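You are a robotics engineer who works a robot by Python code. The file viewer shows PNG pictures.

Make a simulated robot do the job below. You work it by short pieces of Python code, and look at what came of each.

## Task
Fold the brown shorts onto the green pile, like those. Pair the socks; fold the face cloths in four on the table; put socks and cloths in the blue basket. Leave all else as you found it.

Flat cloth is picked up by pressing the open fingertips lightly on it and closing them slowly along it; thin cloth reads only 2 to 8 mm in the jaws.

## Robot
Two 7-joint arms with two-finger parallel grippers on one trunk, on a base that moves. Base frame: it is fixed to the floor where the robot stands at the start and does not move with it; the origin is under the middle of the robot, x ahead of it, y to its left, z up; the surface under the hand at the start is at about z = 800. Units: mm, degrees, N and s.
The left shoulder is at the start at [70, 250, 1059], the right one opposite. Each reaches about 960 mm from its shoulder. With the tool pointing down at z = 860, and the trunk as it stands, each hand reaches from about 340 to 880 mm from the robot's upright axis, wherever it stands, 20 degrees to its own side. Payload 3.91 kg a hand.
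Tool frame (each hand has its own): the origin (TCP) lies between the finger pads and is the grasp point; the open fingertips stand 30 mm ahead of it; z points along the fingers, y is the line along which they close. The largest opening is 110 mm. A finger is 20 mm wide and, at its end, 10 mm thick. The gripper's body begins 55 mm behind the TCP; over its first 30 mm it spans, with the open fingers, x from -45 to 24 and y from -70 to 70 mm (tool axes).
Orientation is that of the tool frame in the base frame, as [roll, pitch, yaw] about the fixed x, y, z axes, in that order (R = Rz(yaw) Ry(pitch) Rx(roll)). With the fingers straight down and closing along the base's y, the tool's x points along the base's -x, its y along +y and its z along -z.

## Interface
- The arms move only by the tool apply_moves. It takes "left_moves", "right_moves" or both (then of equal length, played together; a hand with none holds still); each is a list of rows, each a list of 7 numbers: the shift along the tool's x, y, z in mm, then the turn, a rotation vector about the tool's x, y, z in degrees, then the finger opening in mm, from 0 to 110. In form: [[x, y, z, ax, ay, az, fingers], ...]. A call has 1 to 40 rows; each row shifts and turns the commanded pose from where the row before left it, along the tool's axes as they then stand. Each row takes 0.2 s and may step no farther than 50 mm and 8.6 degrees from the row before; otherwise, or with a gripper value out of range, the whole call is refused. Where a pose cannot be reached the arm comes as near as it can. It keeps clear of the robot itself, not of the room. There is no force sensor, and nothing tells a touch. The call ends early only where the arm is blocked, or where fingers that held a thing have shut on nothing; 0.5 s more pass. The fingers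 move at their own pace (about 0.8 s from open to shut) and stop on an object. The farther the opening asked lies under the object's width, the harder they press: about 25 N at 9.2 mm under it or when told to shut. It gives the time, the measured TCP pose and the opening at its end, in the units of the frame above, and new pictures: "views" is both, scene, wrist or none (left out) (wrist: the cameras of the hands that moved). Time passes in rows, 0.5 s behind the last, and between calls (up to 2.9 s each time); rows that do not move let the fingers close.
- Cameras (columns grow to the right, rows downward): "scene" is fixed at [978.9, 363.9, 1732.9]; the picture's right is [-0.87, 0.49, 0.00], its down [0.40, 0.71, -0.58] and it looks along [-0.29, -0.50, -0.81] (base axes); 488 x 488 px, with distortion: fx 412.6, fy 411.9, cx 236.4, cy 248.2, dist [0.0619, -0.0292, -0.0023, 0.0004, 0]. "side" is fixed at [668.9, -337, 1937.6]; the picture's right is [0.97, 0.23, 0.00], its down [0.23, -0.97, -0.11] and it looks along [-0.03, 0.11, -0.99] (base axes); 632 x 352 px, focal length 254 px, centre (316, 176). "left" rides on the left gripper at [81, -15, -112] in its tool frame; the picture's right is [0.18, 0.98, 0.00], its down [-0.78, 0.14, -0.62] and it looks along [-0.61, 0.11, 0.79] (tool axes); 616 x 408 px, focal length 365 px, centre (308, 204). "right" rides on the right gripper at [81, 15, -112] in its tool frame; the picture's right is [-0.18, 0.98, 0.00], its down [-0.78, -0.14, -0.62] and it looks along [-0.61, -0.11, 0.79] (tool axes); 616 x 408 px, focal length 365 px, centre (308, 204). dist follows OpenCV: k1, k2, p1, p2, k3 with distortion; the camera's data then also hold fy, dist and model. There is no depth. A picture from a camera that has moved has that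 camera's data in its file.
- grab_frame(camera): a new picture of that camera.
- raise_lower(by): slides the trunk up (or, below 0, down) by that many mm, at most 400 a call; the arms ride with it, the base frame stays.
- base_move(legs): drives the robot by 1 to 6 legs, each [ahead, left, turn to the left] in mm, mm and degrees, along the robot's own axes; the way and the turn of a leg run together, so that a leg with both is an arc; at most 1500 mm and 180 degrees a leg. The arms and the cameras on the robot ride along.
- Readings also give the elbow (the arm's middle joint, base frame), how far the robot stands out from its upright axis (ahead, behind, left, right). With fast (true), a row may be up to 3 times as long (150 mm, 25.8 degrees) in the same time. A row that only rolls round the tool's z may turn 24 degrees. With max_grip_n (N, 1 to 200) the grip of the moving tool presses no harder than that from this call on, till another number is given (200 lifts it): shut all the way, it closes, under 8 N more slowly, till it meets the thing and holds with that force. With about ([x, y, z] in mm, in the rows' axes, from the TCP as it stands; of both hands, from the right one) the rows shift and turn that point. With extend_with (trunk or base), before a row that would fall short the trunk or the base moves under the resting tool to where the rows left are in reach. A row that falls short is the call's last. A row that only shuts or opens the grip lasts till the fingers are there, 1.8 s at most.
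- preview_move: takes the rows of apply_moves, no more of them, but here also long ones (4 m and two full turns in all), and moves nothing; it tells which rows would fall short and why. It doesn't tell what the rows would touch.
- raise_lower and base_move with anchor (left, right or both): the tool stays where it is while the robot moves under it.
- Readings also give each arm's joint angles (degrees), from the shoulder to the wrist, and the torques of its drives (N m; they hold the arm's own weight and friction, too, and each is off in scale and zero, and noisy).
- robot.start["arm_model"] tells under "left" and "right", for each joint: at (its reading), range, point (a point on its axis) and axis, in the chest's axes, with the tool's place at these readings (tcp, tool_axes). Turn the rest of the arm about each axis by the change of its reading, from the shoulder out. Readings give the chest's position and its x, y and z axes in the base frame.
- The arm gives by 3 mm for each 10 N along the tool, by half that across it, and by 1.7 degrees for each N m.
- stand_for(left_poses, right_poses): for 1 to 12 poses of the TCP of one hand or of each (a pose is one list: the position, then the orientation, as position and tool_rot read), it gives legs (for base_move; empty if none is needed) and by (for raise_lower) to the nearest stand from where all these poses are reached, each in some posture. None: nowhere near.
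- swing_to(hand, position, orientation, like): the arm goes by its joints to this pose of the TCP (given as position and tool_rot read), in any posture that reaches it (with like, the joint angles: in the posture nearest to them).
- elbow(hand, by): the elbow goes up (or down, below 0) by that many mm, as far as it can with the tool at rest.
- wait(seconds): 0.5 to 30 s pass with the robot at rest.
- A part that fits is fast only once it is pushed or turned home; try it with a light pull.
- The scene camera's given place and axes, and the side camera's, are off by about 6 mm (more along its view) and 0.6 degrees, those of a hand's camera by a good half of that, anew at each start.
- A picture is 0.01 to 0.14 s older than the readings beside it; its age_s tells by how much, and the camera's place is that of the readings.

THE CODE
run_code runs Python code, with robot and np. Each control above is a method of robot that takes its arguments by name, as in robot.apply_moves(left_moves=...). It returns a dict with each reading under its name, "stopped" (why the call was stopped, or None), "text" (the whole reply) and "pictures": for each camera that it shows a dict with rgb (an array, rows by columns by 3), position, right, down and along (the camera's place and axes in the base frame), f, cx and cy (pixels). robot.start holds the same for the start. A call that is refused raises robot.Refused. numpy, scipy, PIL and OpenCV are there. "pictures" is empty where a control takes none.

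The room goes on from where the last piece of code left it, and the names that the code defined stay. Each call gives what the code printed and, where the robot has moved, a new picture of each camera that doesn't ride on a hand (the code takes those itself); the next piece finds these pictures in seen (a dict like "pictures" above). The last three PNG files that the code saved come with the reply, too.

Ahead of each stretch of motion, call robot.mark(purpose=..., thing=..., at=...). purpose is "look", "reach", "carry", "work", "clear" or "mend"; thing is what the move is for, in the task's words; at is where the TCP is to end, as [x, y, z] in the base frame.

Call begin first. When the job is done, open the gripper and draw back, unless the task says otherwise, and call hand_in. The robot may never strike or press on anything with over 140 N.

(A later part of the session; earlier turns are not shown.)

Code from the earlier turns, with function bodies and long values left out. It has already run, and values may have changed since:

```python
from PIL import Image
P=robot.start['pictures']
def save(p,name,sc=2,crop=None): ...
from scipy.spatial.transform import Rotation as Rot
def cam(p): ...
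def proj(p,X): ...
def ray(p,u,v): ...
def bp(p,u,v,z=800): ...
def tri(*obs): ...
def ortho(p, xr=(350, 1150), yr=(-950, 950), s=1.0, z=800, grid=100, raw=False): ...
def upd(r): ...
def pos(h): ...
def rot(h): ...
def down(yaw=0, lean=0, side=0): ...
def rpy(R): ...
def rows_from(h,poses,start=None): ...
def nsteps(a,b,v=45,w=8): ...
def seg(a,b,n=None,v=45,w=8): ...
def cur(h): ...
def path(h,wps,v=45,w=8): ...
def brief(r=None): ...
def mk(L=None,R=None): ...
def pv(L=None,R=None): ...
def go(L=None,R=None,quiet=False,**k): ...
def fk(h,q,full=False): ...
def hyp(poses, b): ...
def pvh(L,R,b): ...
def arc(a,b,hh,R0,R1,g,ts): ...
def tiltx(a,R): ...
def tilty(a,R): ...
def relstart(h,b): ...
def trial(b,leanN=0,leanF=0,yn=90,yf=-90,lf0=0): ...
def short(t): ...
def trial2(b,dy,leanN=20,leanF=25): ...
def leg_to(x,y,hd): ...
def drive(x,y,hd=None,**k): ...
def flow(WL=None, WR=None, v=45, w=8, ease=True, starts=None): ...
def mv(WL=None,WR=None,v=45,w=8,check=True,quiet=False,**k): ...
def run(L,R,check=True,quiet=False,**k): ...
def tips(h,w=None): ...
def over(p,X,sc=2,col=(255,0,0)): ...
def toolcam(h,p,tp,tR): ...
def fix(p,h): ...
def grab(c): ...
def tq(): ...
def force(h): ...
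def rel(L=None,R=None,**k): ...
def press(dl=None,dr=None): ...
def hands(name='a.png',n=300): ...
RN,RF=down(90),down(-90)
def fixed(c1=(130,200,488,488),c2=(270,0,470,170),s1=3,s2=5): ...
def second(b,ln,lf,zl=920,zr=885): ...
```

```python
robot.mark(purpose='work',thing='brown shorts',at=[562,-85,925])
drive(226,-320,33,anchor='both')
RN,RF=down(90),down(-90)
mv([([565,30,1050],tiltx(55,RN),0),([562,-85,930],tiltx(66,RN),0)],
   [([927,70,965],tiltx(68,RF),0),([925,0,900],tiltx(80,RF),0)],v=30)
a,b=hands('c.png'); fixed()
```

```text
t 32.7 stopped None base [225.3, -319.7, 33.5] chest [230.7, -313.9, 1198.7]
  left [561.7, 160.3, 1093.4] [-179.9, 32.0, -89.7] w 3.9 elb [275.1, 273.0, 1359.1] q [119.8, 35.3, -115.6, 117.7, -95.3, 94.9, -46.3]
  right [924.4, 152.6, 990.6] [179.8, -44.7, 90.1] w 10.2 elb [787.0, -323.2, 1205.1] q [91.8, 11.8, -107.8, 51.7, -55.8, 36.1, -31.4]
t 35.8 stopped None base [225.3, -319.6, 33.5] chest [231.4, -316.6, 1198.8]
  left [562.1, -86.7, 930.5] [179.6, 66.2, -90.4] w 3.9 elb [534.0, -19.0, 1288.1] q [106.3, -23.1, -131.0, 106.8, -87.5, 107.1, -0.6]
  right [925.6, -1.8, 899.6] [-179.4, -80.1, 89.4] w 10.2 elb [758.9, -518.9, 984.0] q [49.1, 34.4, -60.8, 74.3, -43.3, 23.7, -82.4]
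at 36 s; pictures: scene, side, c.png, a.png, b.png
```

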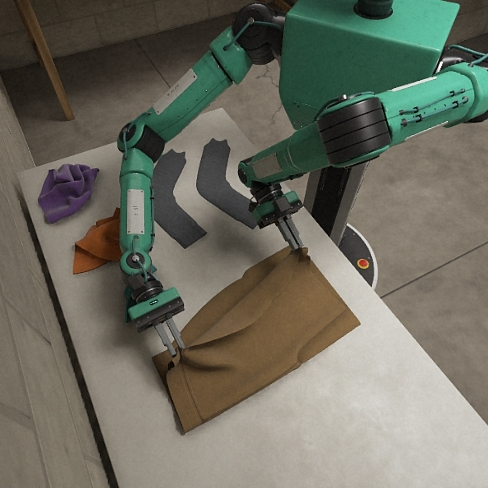

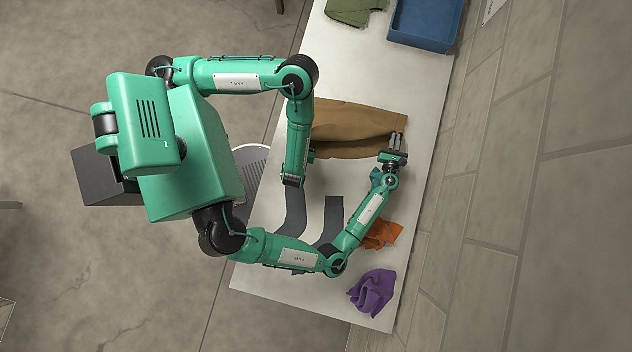

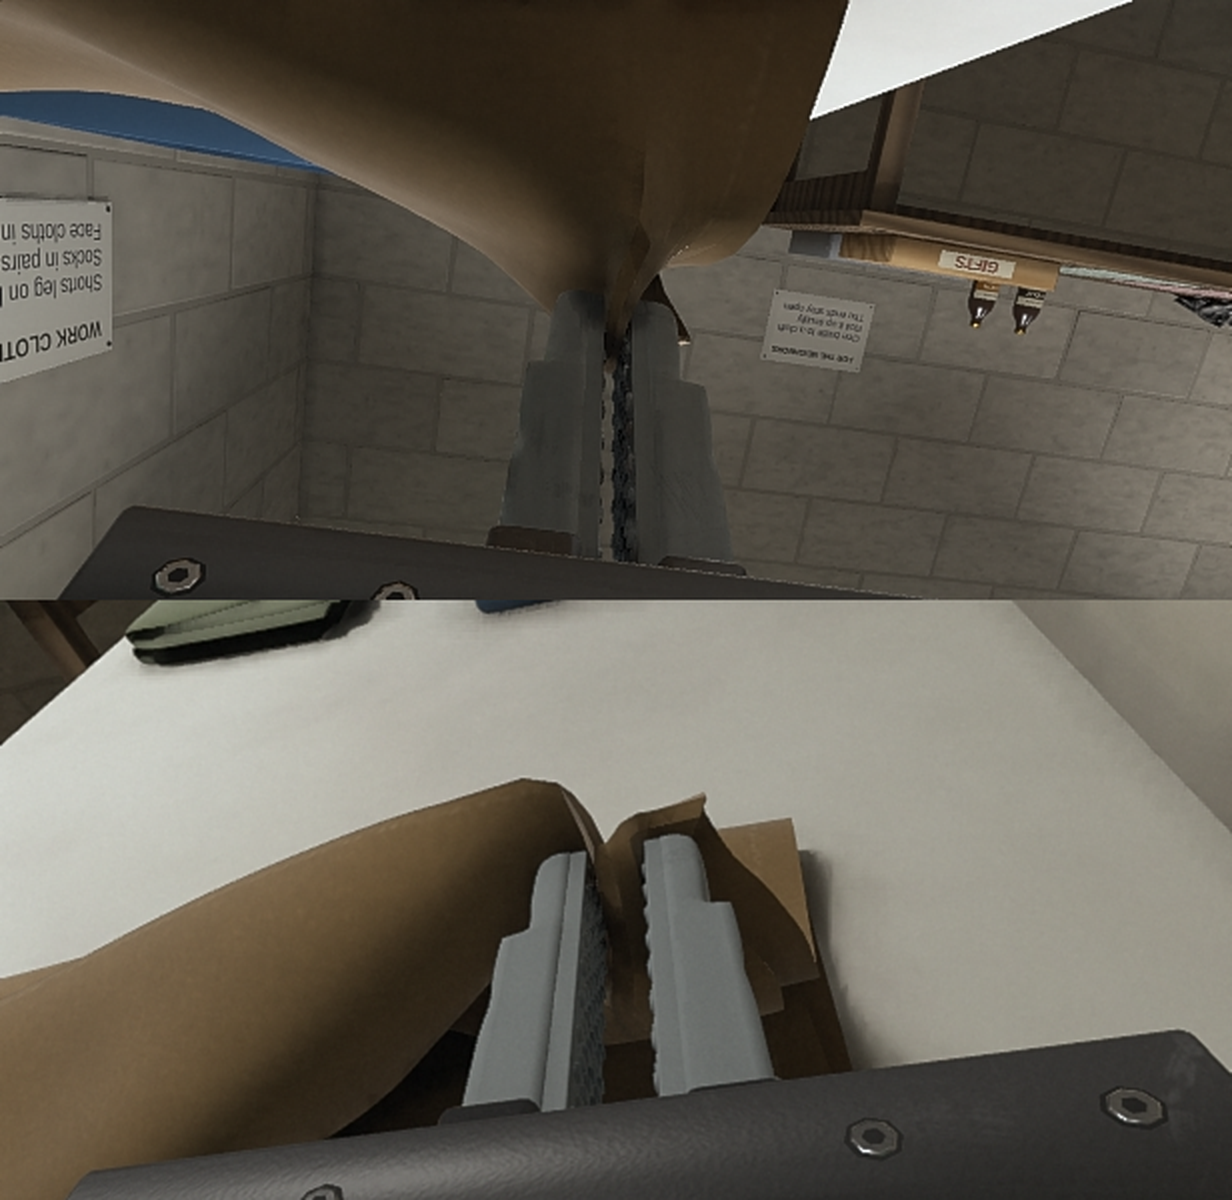

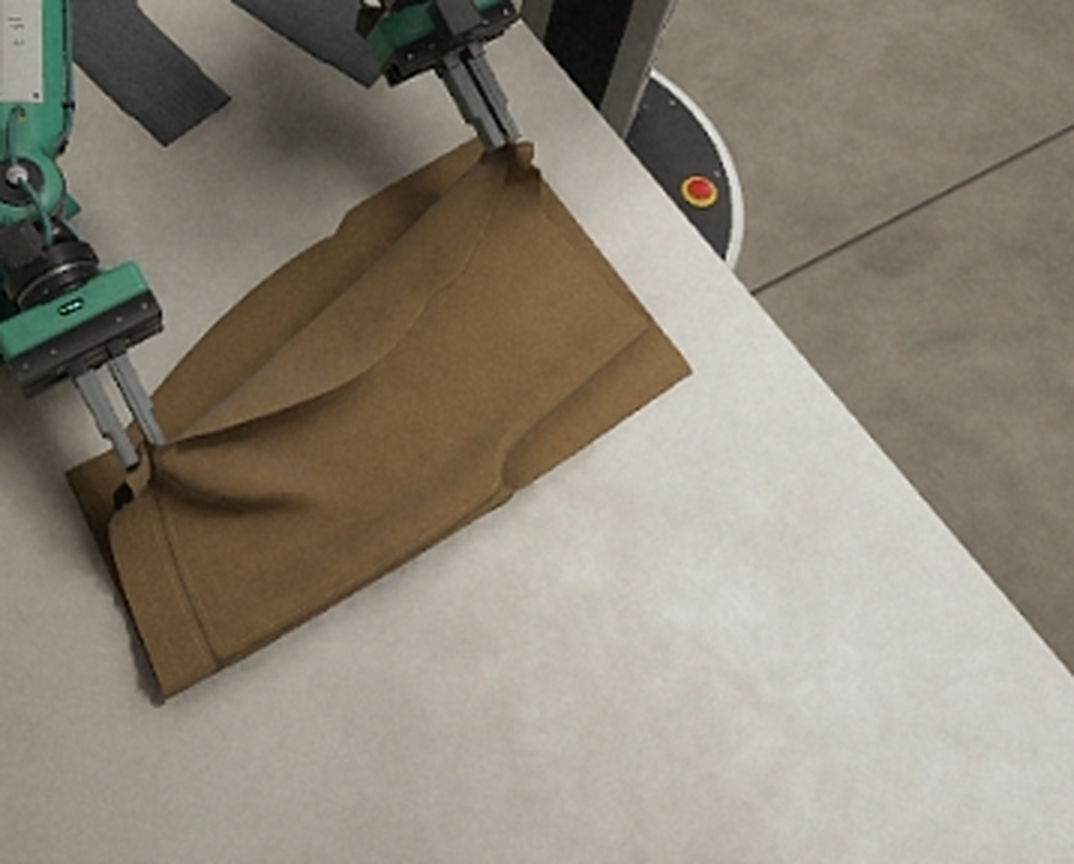

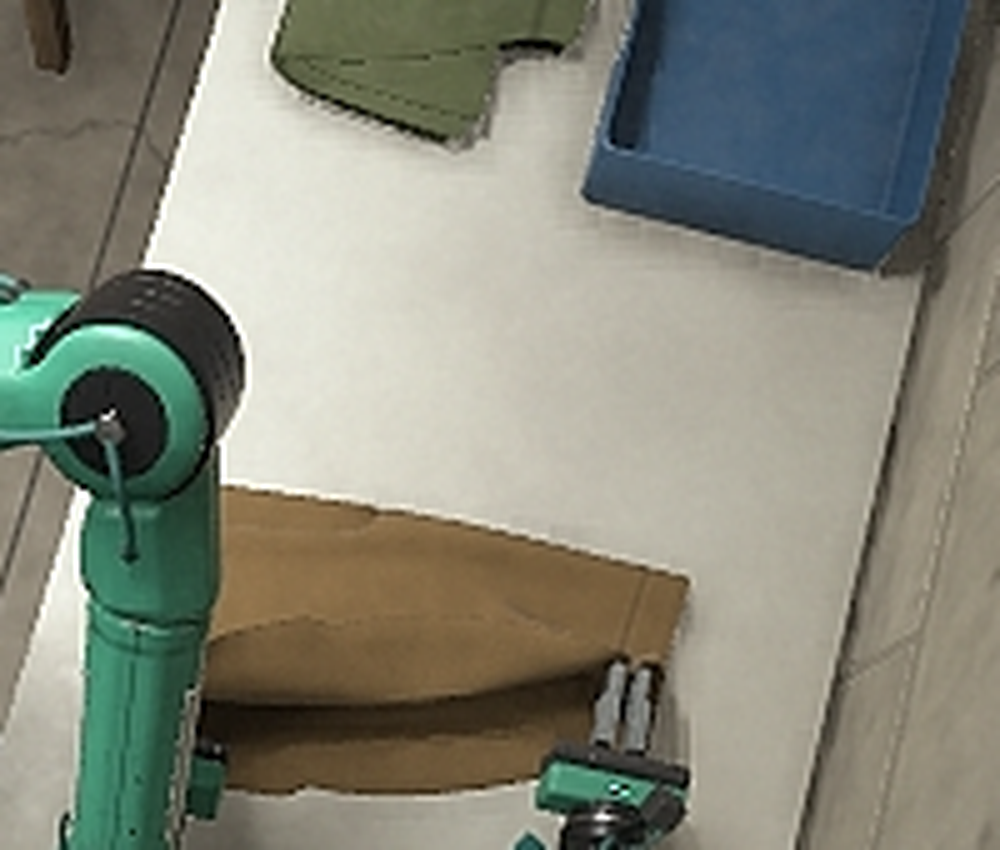

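```python
def both_ortho(xr=(420,1060),yr=(-250,300),z=812,s=1.4,name='a.png',grid=50):
    a=grab('scene');b=grab('side')
    Image.fromarray(np.hstack([ortho(a,xr,yr,s,z,grid),ortho(b,xr,yr,s,z,grid)])).save(name); return a,b
sc,sd=both_ortho()
print('fold waist',tri((sc,130+165/3,200+700/3),(sd,270+690/5,578/5)))
print('crotch',tri((sc,130+512/3,200+488/3),(sd,270+378/5,513/5)))
print('flap',tri((sc,130+360/3,200+370/3),(sd,270+490/5,618/5)), tri((sc,130+432/3,200+295/3),(sd,270+365/5,625/5)))
save(np.rot90(a['rgb'],2).copy(),'b.png',5,(500,190,616,330))
```

```text
fold waist (array([979.80384319, 151.6525154 , 822.00075905]), [1.0, 1.0])
crotch (array([690.1795147 , 146.61199275, 819.57224349]), [1.8, 1.8])
flap (array([782.98247786,  42.10409955, 927.01654417]), [17.8, 17.8]) (array([692.83222811,  13.90308269, 910.38486921]), [9.2, 9.2])
at 36 s; pictures: a.png, b.png
```

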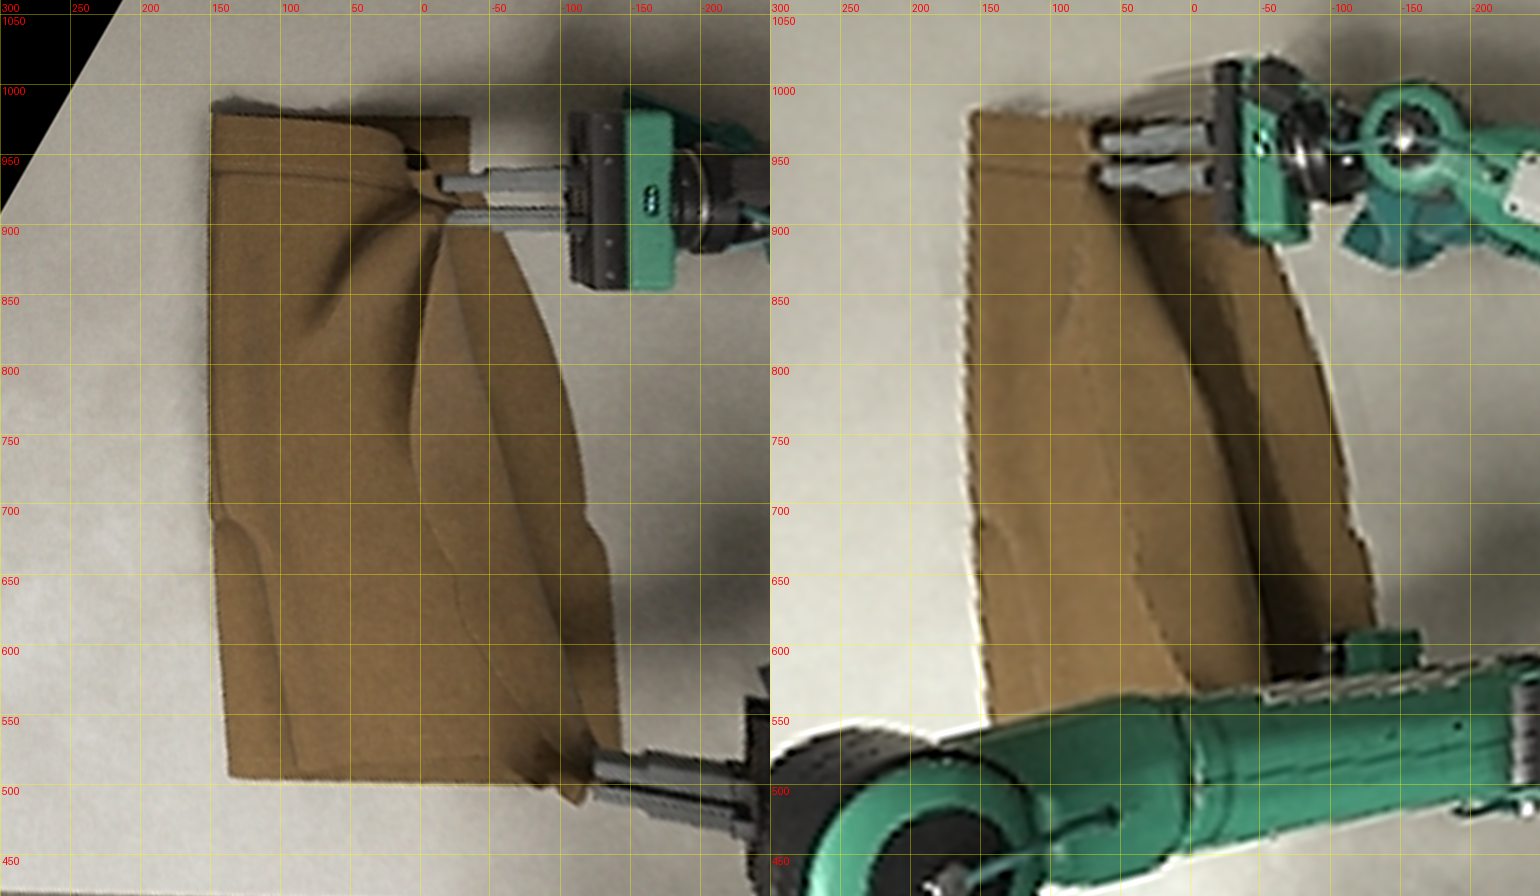

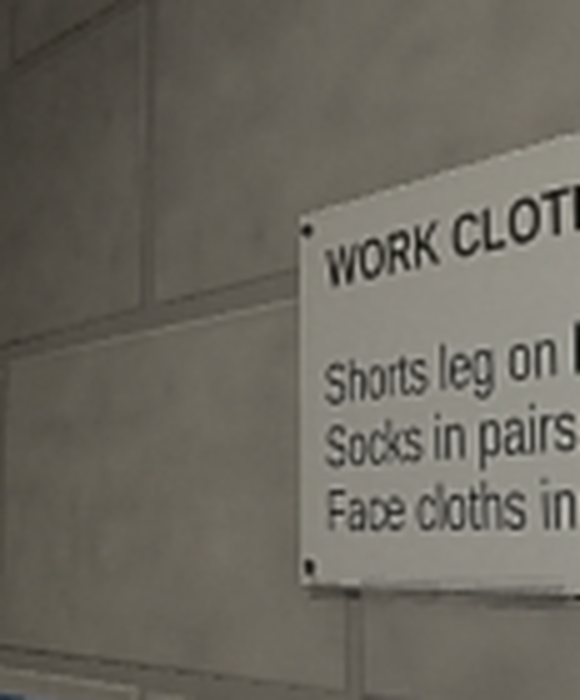

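```python
RN,RF=down(90),down(-90)
for ln,lf in [(85,90),(78,85),(72,85)]:
    WL=[([564,30,1015],tiltx(ln-5,RN),0),([566,140,1080],tiltx(ln,RN),0),([564,50,1005],tiltx(ln,RN),0),([562,-52,912],tiltx(ln,RN),0)]
    WR=[([927,70,945],tiltx(lf,RF),0),([930,135,978],tiltx(lf,RF),0),([928,75,940],tiltx(lf,RF),0),([926,22,902],tiltx(82,RF),0)]
    L,R=flow(WL,WR,v=35); print(ln,lf,len(L)); pv(L,R)
```

```text
85 90 17
left hand would fall short: row 15, 16, 17 (row 15: the arm would meet the robot's body; short by 7.0 mm and 0.0 degrees; another posture of the arm reaches the last pose; with extend_with the robot looks for a place from which the rows are in reach)
78 85 17
every row is in reach
72 85 17
every row is in reach
at 36 s; pictures: scene, side
```

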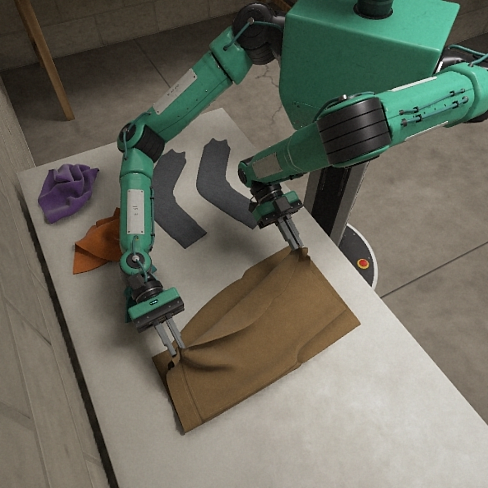

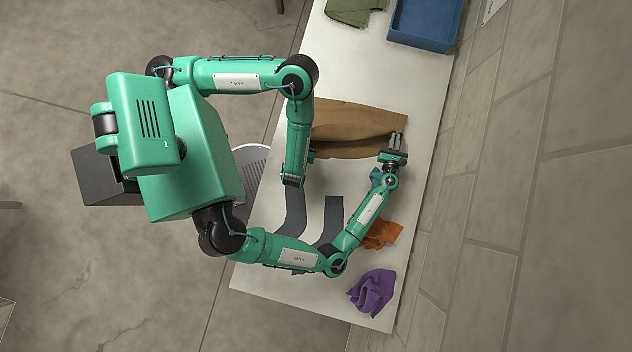

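```python
robot.mark(purpose='mend',thing='brown shorts',at=[566,150,1078])
mv([([564,30,1015],tiltx(75,RN),0),([566,150,1078],tiltx(85,RN),0)],
   [([927,70,945],tiltx(88,RF),0),([930,142,972],tiltx(95,RF),0)],v=35)
fixed(); sc,sd=both_ortho(name='c.png')
```

```text
t 39.3 stopped None base [225.3, -319.6, 33.5] chest [231.0, -315.2, 1198.4]
  left [565.3, 150.9, 1077.5] [-177.9, 84.7, -88.0] w 3.9 elb [438.1, 92.8, 1420.0] q [126.0, -1.8, -146.4, 118.8, -105.5, 107.2, -16.7]
  right [929.6, 142.3, 972.0] [0.8, -85.1, -90.7] w 10.2 elb [727.9, -362.1, 972.2] q [53.0, 11.2, -46.3, 52.2, -39.7, 30.9, -97.9]
at 40 s; pictures: scene, side, a.png, b.png, c.png
```

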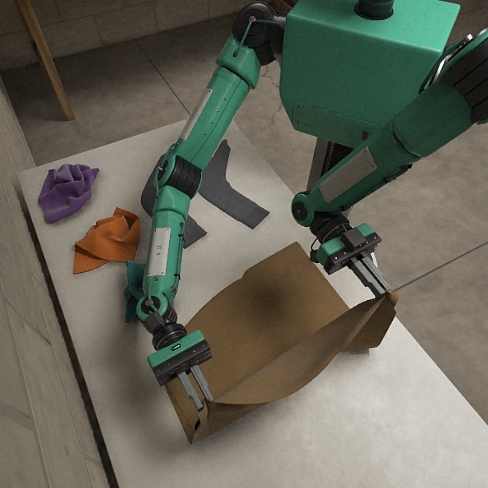

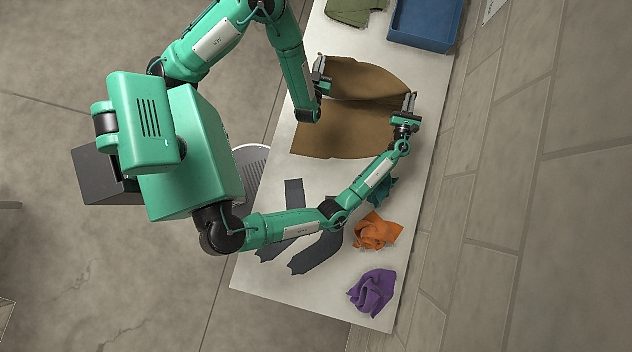

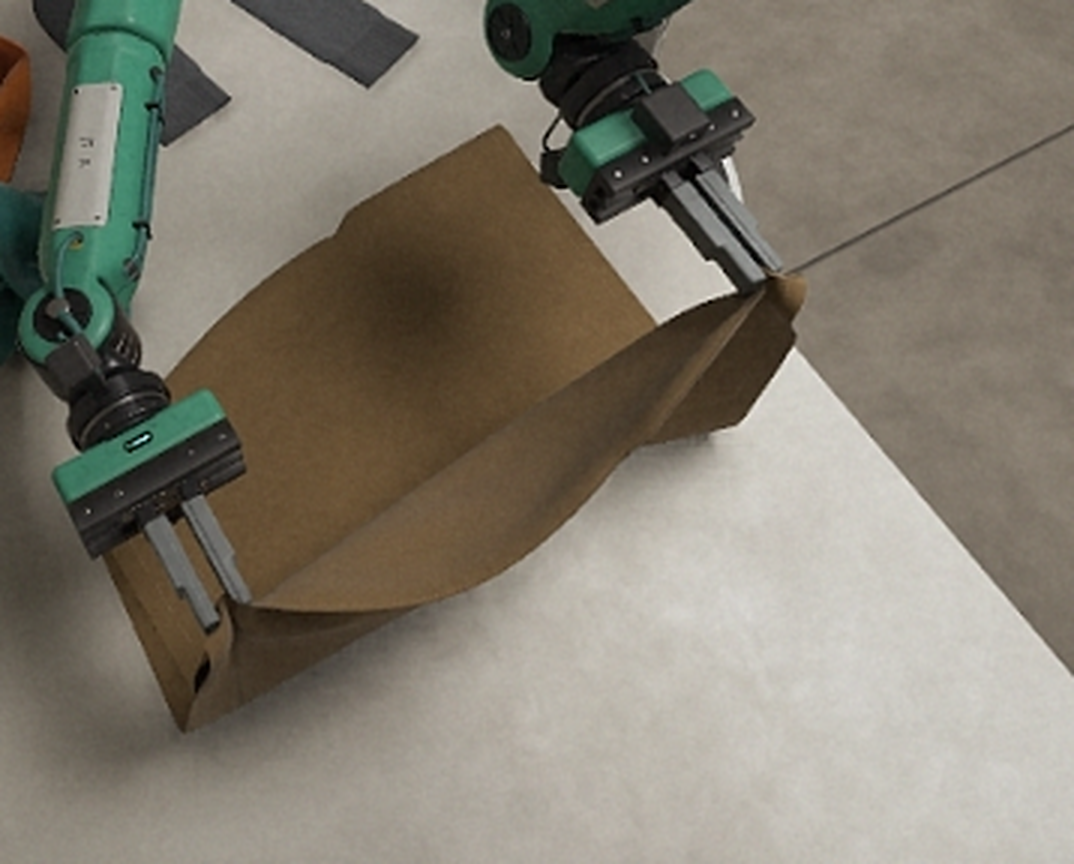

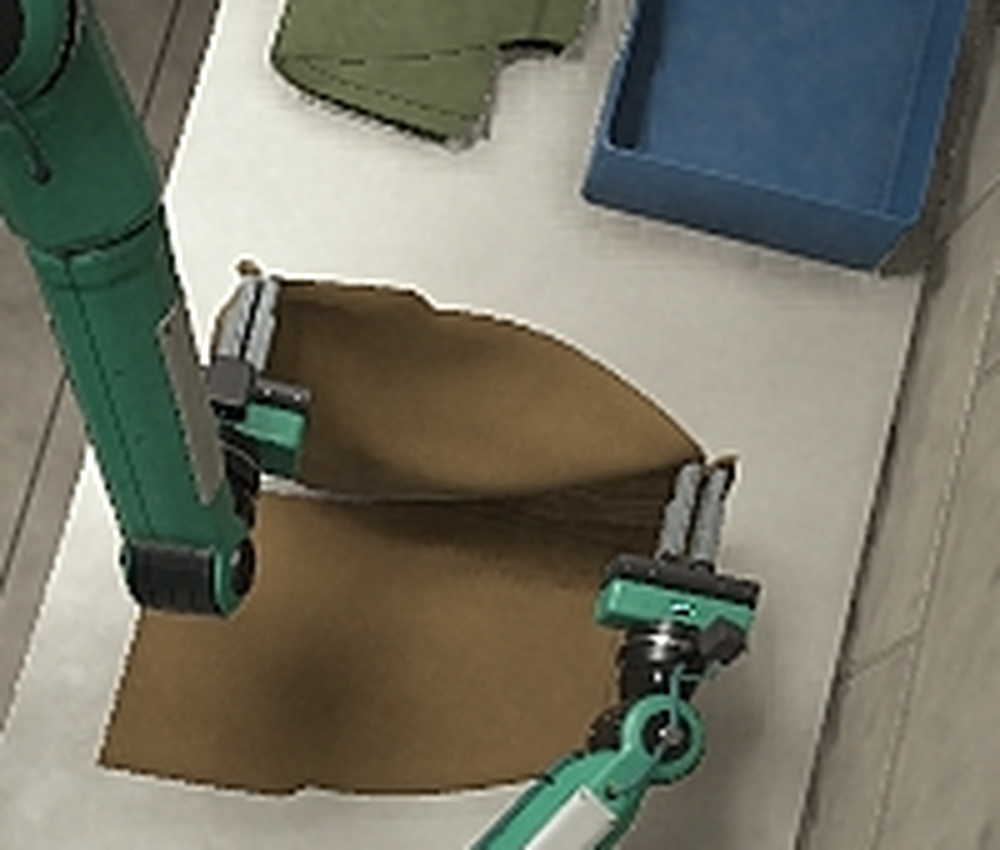

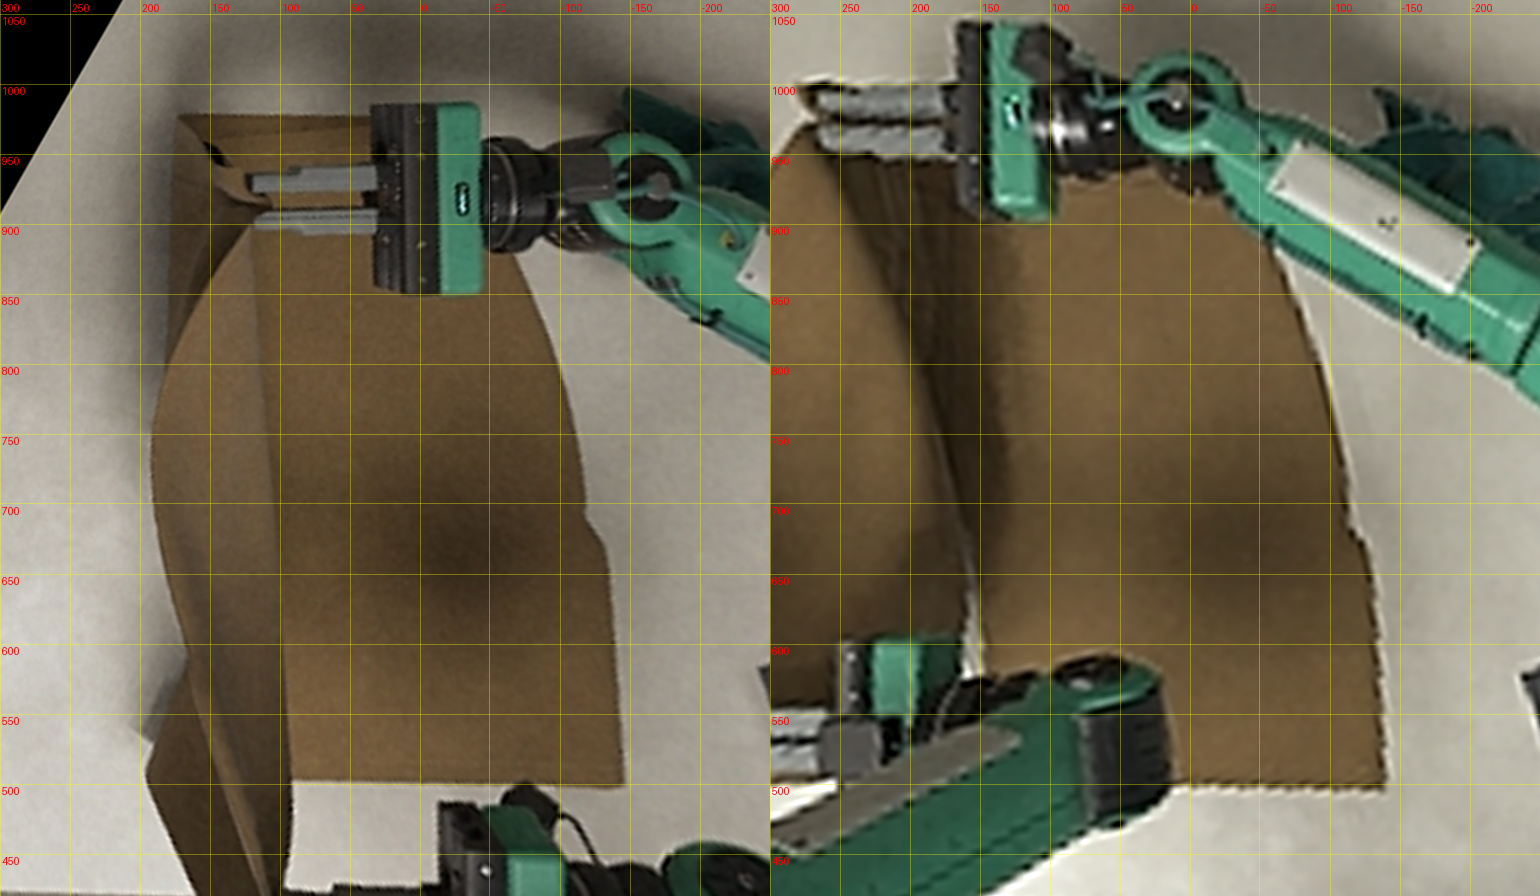

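```python
robot.mark(purpose='work',thing='brown shorts',at=[560,-52,912])
mv([([564,75,1052],tiltx(82,RN),0),([562,5,975],tiltx(79,RN),0),([560,-52,912],tiltx(78,RN),0)],
   [([930,100,958],tiltx(92,RF),0),([929,55,925],tiltx(87,RF),0),([928,20,901],tiltx(82,RF),0)],v=30)
fixed(); sc,sd=both_ortho(name='c.png')
```

```text
t 43.0 stopped None base [225.3, -319.6, 33.5] chest [231.3, -316.4, 1198.1]
  left [560.3, -52.1, 911.4] [179.9, 78.4, -89.9] w 3.9 elb [540.8, -17.0, 1247.2] q [100.1, -23.6, -138.4, 103.7, -91.6, 115.5, 1.0]
  right [928.9, 19.7, 900.6] [178.6, -81.9, 91.4] w 10.2 elb [754.0, -496.1, 974.0] q [48.8, 30.7, -58.4, 70.5, -43.1, 25.1, -85.1]
at 44 s; pictures: scene, side, a.png, b.png, c.png
```

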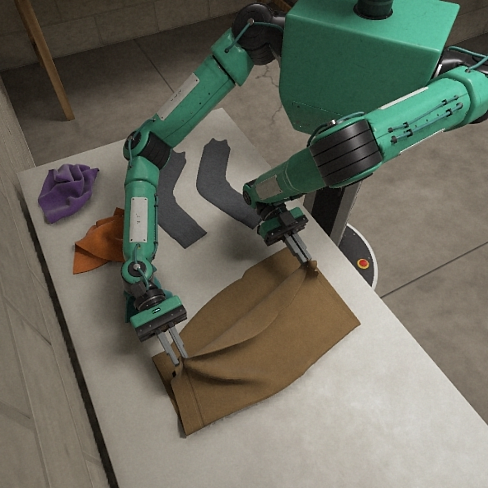

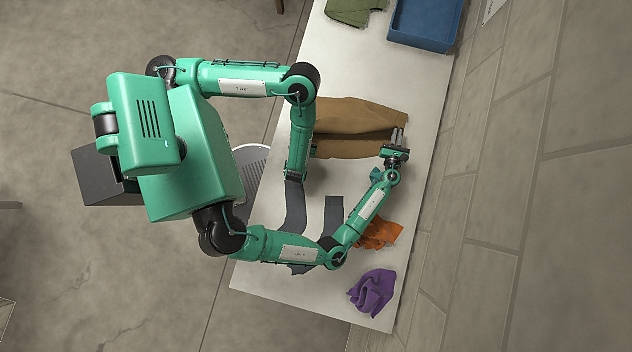

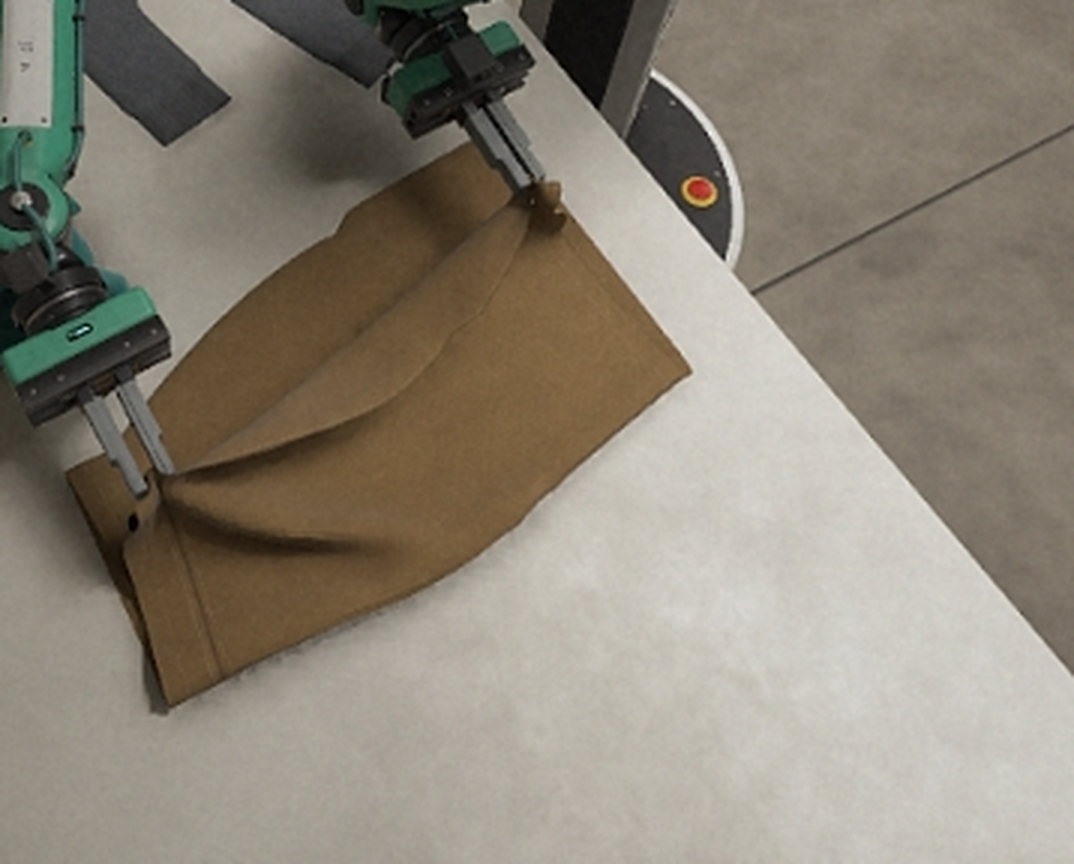

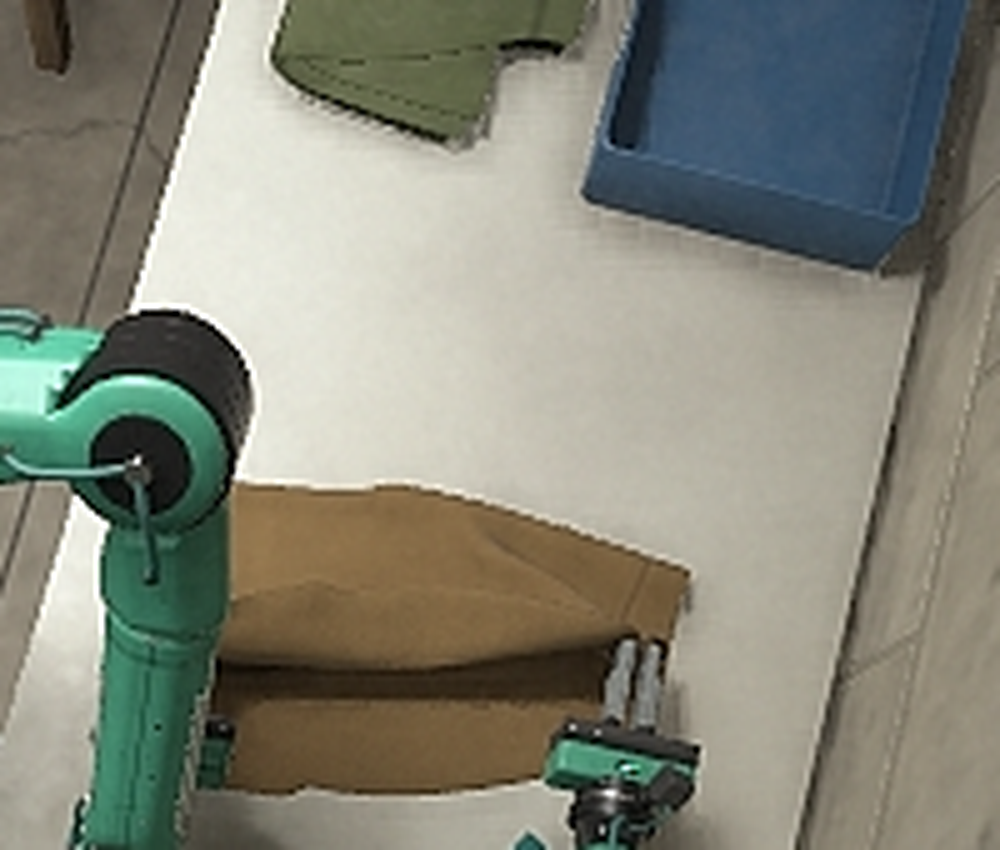

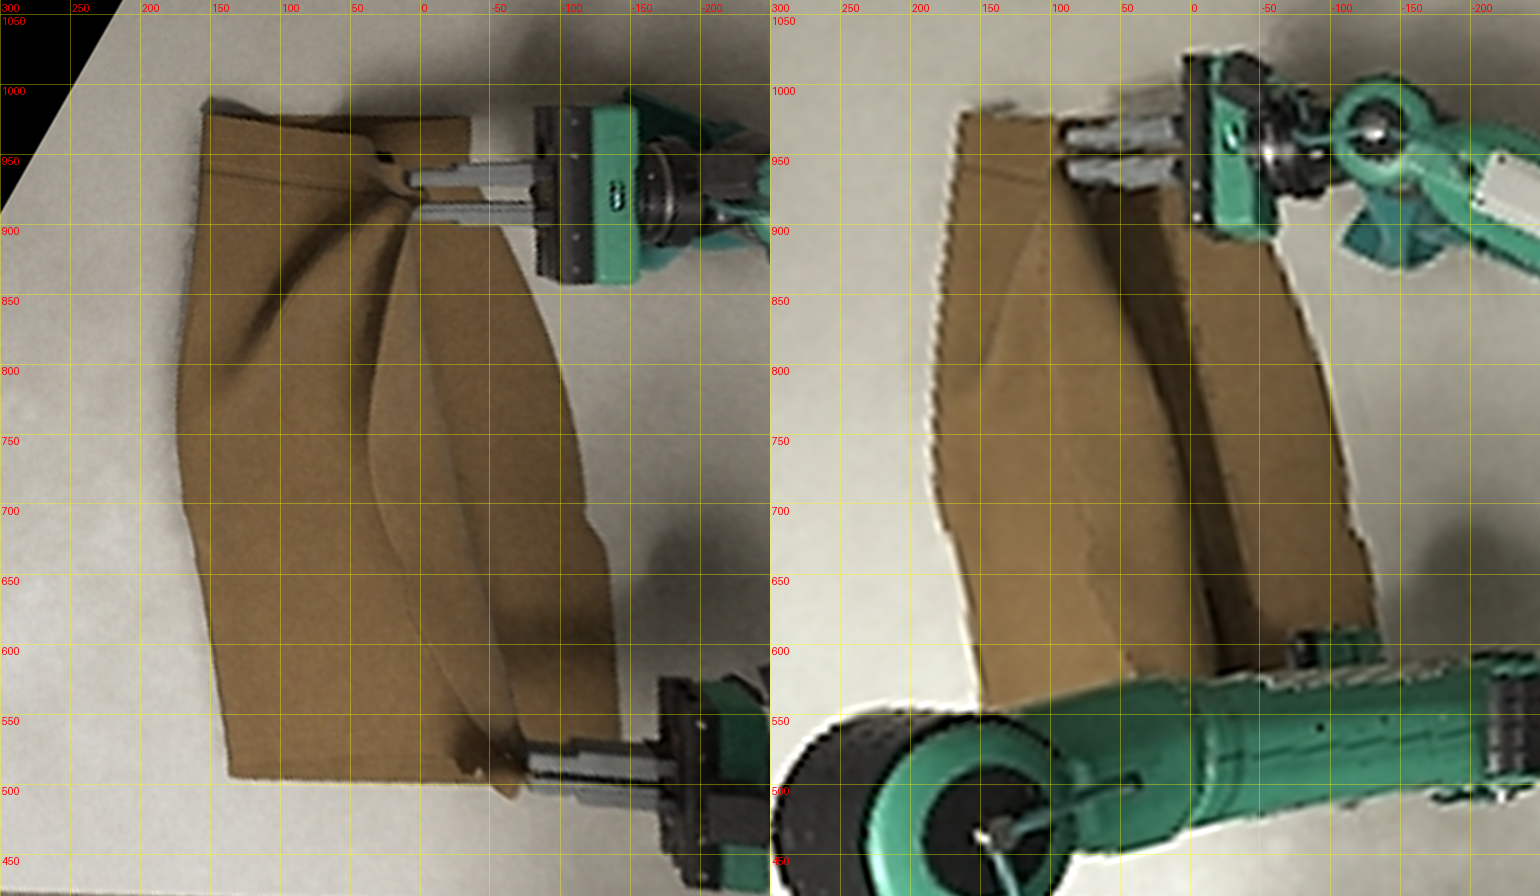

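```python
robot.mark(purpose='clear',thing='brown shorts',at=[560,-90,985])
def rz(a,R): return Rot.from_euler('z',a,degrees=True)*R
RL=tiltx(78,RN);RR=tiltx(82,RF)
L,R=flow([([559,-64,908],RL,0)],[([930,10,899],RR,0)],v=15)
L+=[(L[-1][0],RL,25),(L[-1][0],RL,50),(L[-1][0],RL,55)]; R+=[(R[-1][0],RR,25),(R[-1][0],RR,50),(R[-1][0],RR,55)]
L2,R2=flow([([559,-80,935],tiltx(72,RN),55),([570,-70,1000],rz(-28,tiltx(58,RN)),60)],[([930,-10,925],tiltx(75,RF),55),([915,-50,1000],tiltx(45,RF),60)],starts={'left':L[-1],'right':R[-1]})
run(L+L2,R+R2)
a=grab('left'); save(np.rot90(a['rgb'],2).copy(),'b.png',2.4)
fixed_=grab('scene'); save(fixed_,'a.png',3,(130,200,488,488)); sc,sd=both_ortho(name='c.png')
```

```text
NOT MOVED: left hand would fall short: row 1 (row 1: joint 2, 6 at its end (1 is at the shoulder); short by 9.0 mm and 0.0 degrees; another posture of the arm reaches the last pose; with extend_with the robot looks for a place from which the rows are in reach)
Traceback (most recent call last):
  File "code27", line 8, in <module>
    run(L+L2,R+R2)
    ~~~^^^^^^^^^^^
  File "code12", line 48, in run
    if 'every row' not in t: print('NOT MOVED:',t); raise RuntimeError('preview')
                                                    ^^^^^^^^^^^^^^^^^^^^^^^^^^^^^
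RuntimeError: preview
at 44 s; pictures: scene, side
```

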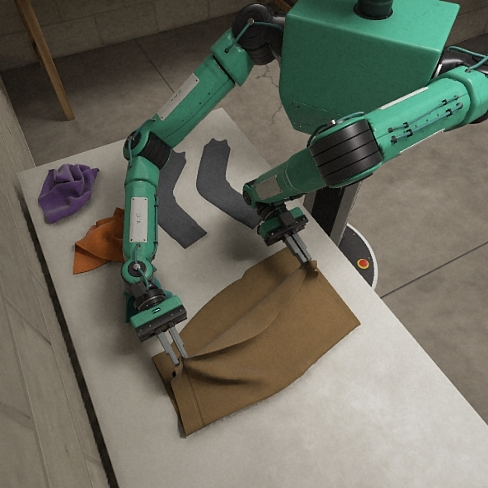

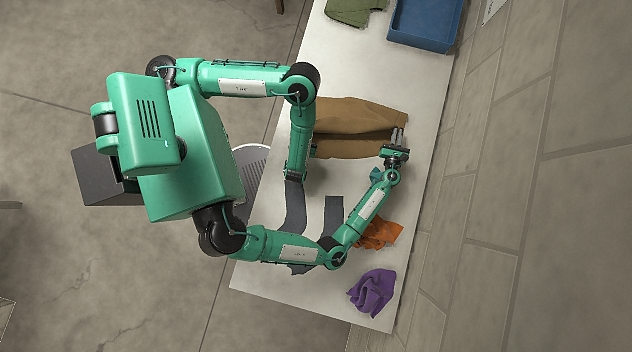

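```python
def plan_rel(ln,endL,endR):
    RL=tiltx(ln,RN);RR=tiltx(82,RF)
    L,R=flow([([559,-64,905],RL,0)],[([930,10,899],RR,0)],v=15)
    L+=[(L[-1][0],RL,25),(L[-1][0],RL,50),(L[-1][0],RL,55)]; R+=[(R[-1][0],RR,25),(R[-1][0],RR,50),(R[-1][0],RR,55)]
    L2,R2=flow([([562,-68,940],tiltx(ln-6,RN),55),(endL,endR,60)],[([930,-10,925],tiltx(75,RF),55),([915,-50,1000],tiltx(45,RF),60)],starts={'left':L[-1],'right':R[-1]})
    return L+L2,R+R2
for e in [([620,-20,1000],rz(-28,tiltx(50,RN))),([640,20,1000],rz(-25,tiltx(50,RN))),([600,-30,1000],rz(-15,tiltx(55,RN))),([650,40,1000],rz(-30,tiltx(45,RN)))]:
    L,R=plan_rel(71,*e); print(short(robot.preview_move(**mk(L,R))['text']))
```

```text
every row is in reach
every row is in reach
every row is in reach
every row is in reach
at 44 s; pictures: scene, side
```

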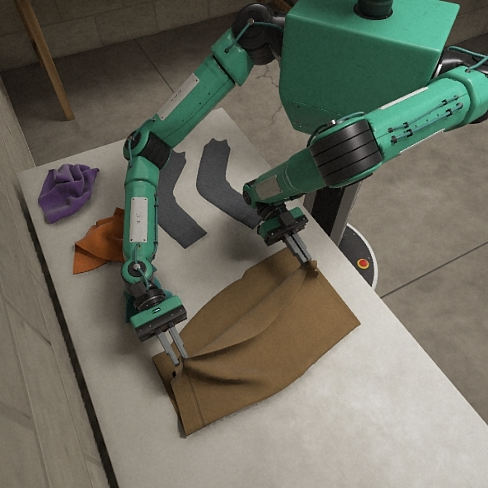

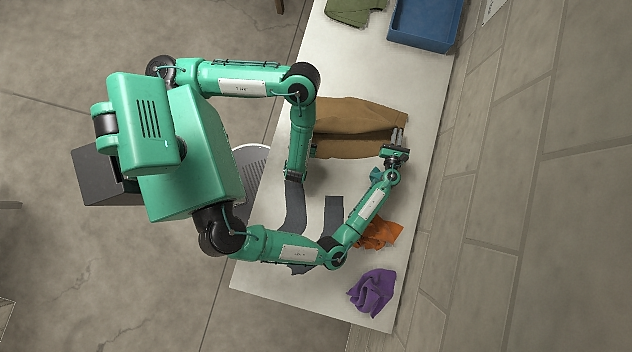

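```python
robot.mark(purpose='clear',thing='brown shorts',at=[620,-20,1000])
L,R=plan_rel(71,[620,-20,1000],rz(-25,tiltx(50,RN))); run(L,R)
a=grab('left'); save(np.rot90(a['rgb'],2).copy(),'b.png',2.4)
save(grab('scene'),'a.png',3,(130,200,488,488)); sc,sd=both_ortho(name='c.png')
```

```text
t 51.1 stopped None base [225.3, -319.7, 33.5] chest [231.2, -316.6, 1198.3]
  left [621.2, -19.8, 1000.5] [-179.7, 49.6, -114.9] w 57.9 elb [461.0, 115.1, 1365.0] q [116.1, -0.2, -123.9, 119.7, -109.8, 90.8, -29.2]
  right [914.6, -51.6, 1000.2] [-179.8, -45.2, 89.9] w 58.2 elb [819.1, -532.9, 1237.0] q [98.4, 42.4, -111.8, 89.4, -67.1, 30.4, -22.5]
at 51 s; pictures: scene, side, b.png, a.png, c.png
```

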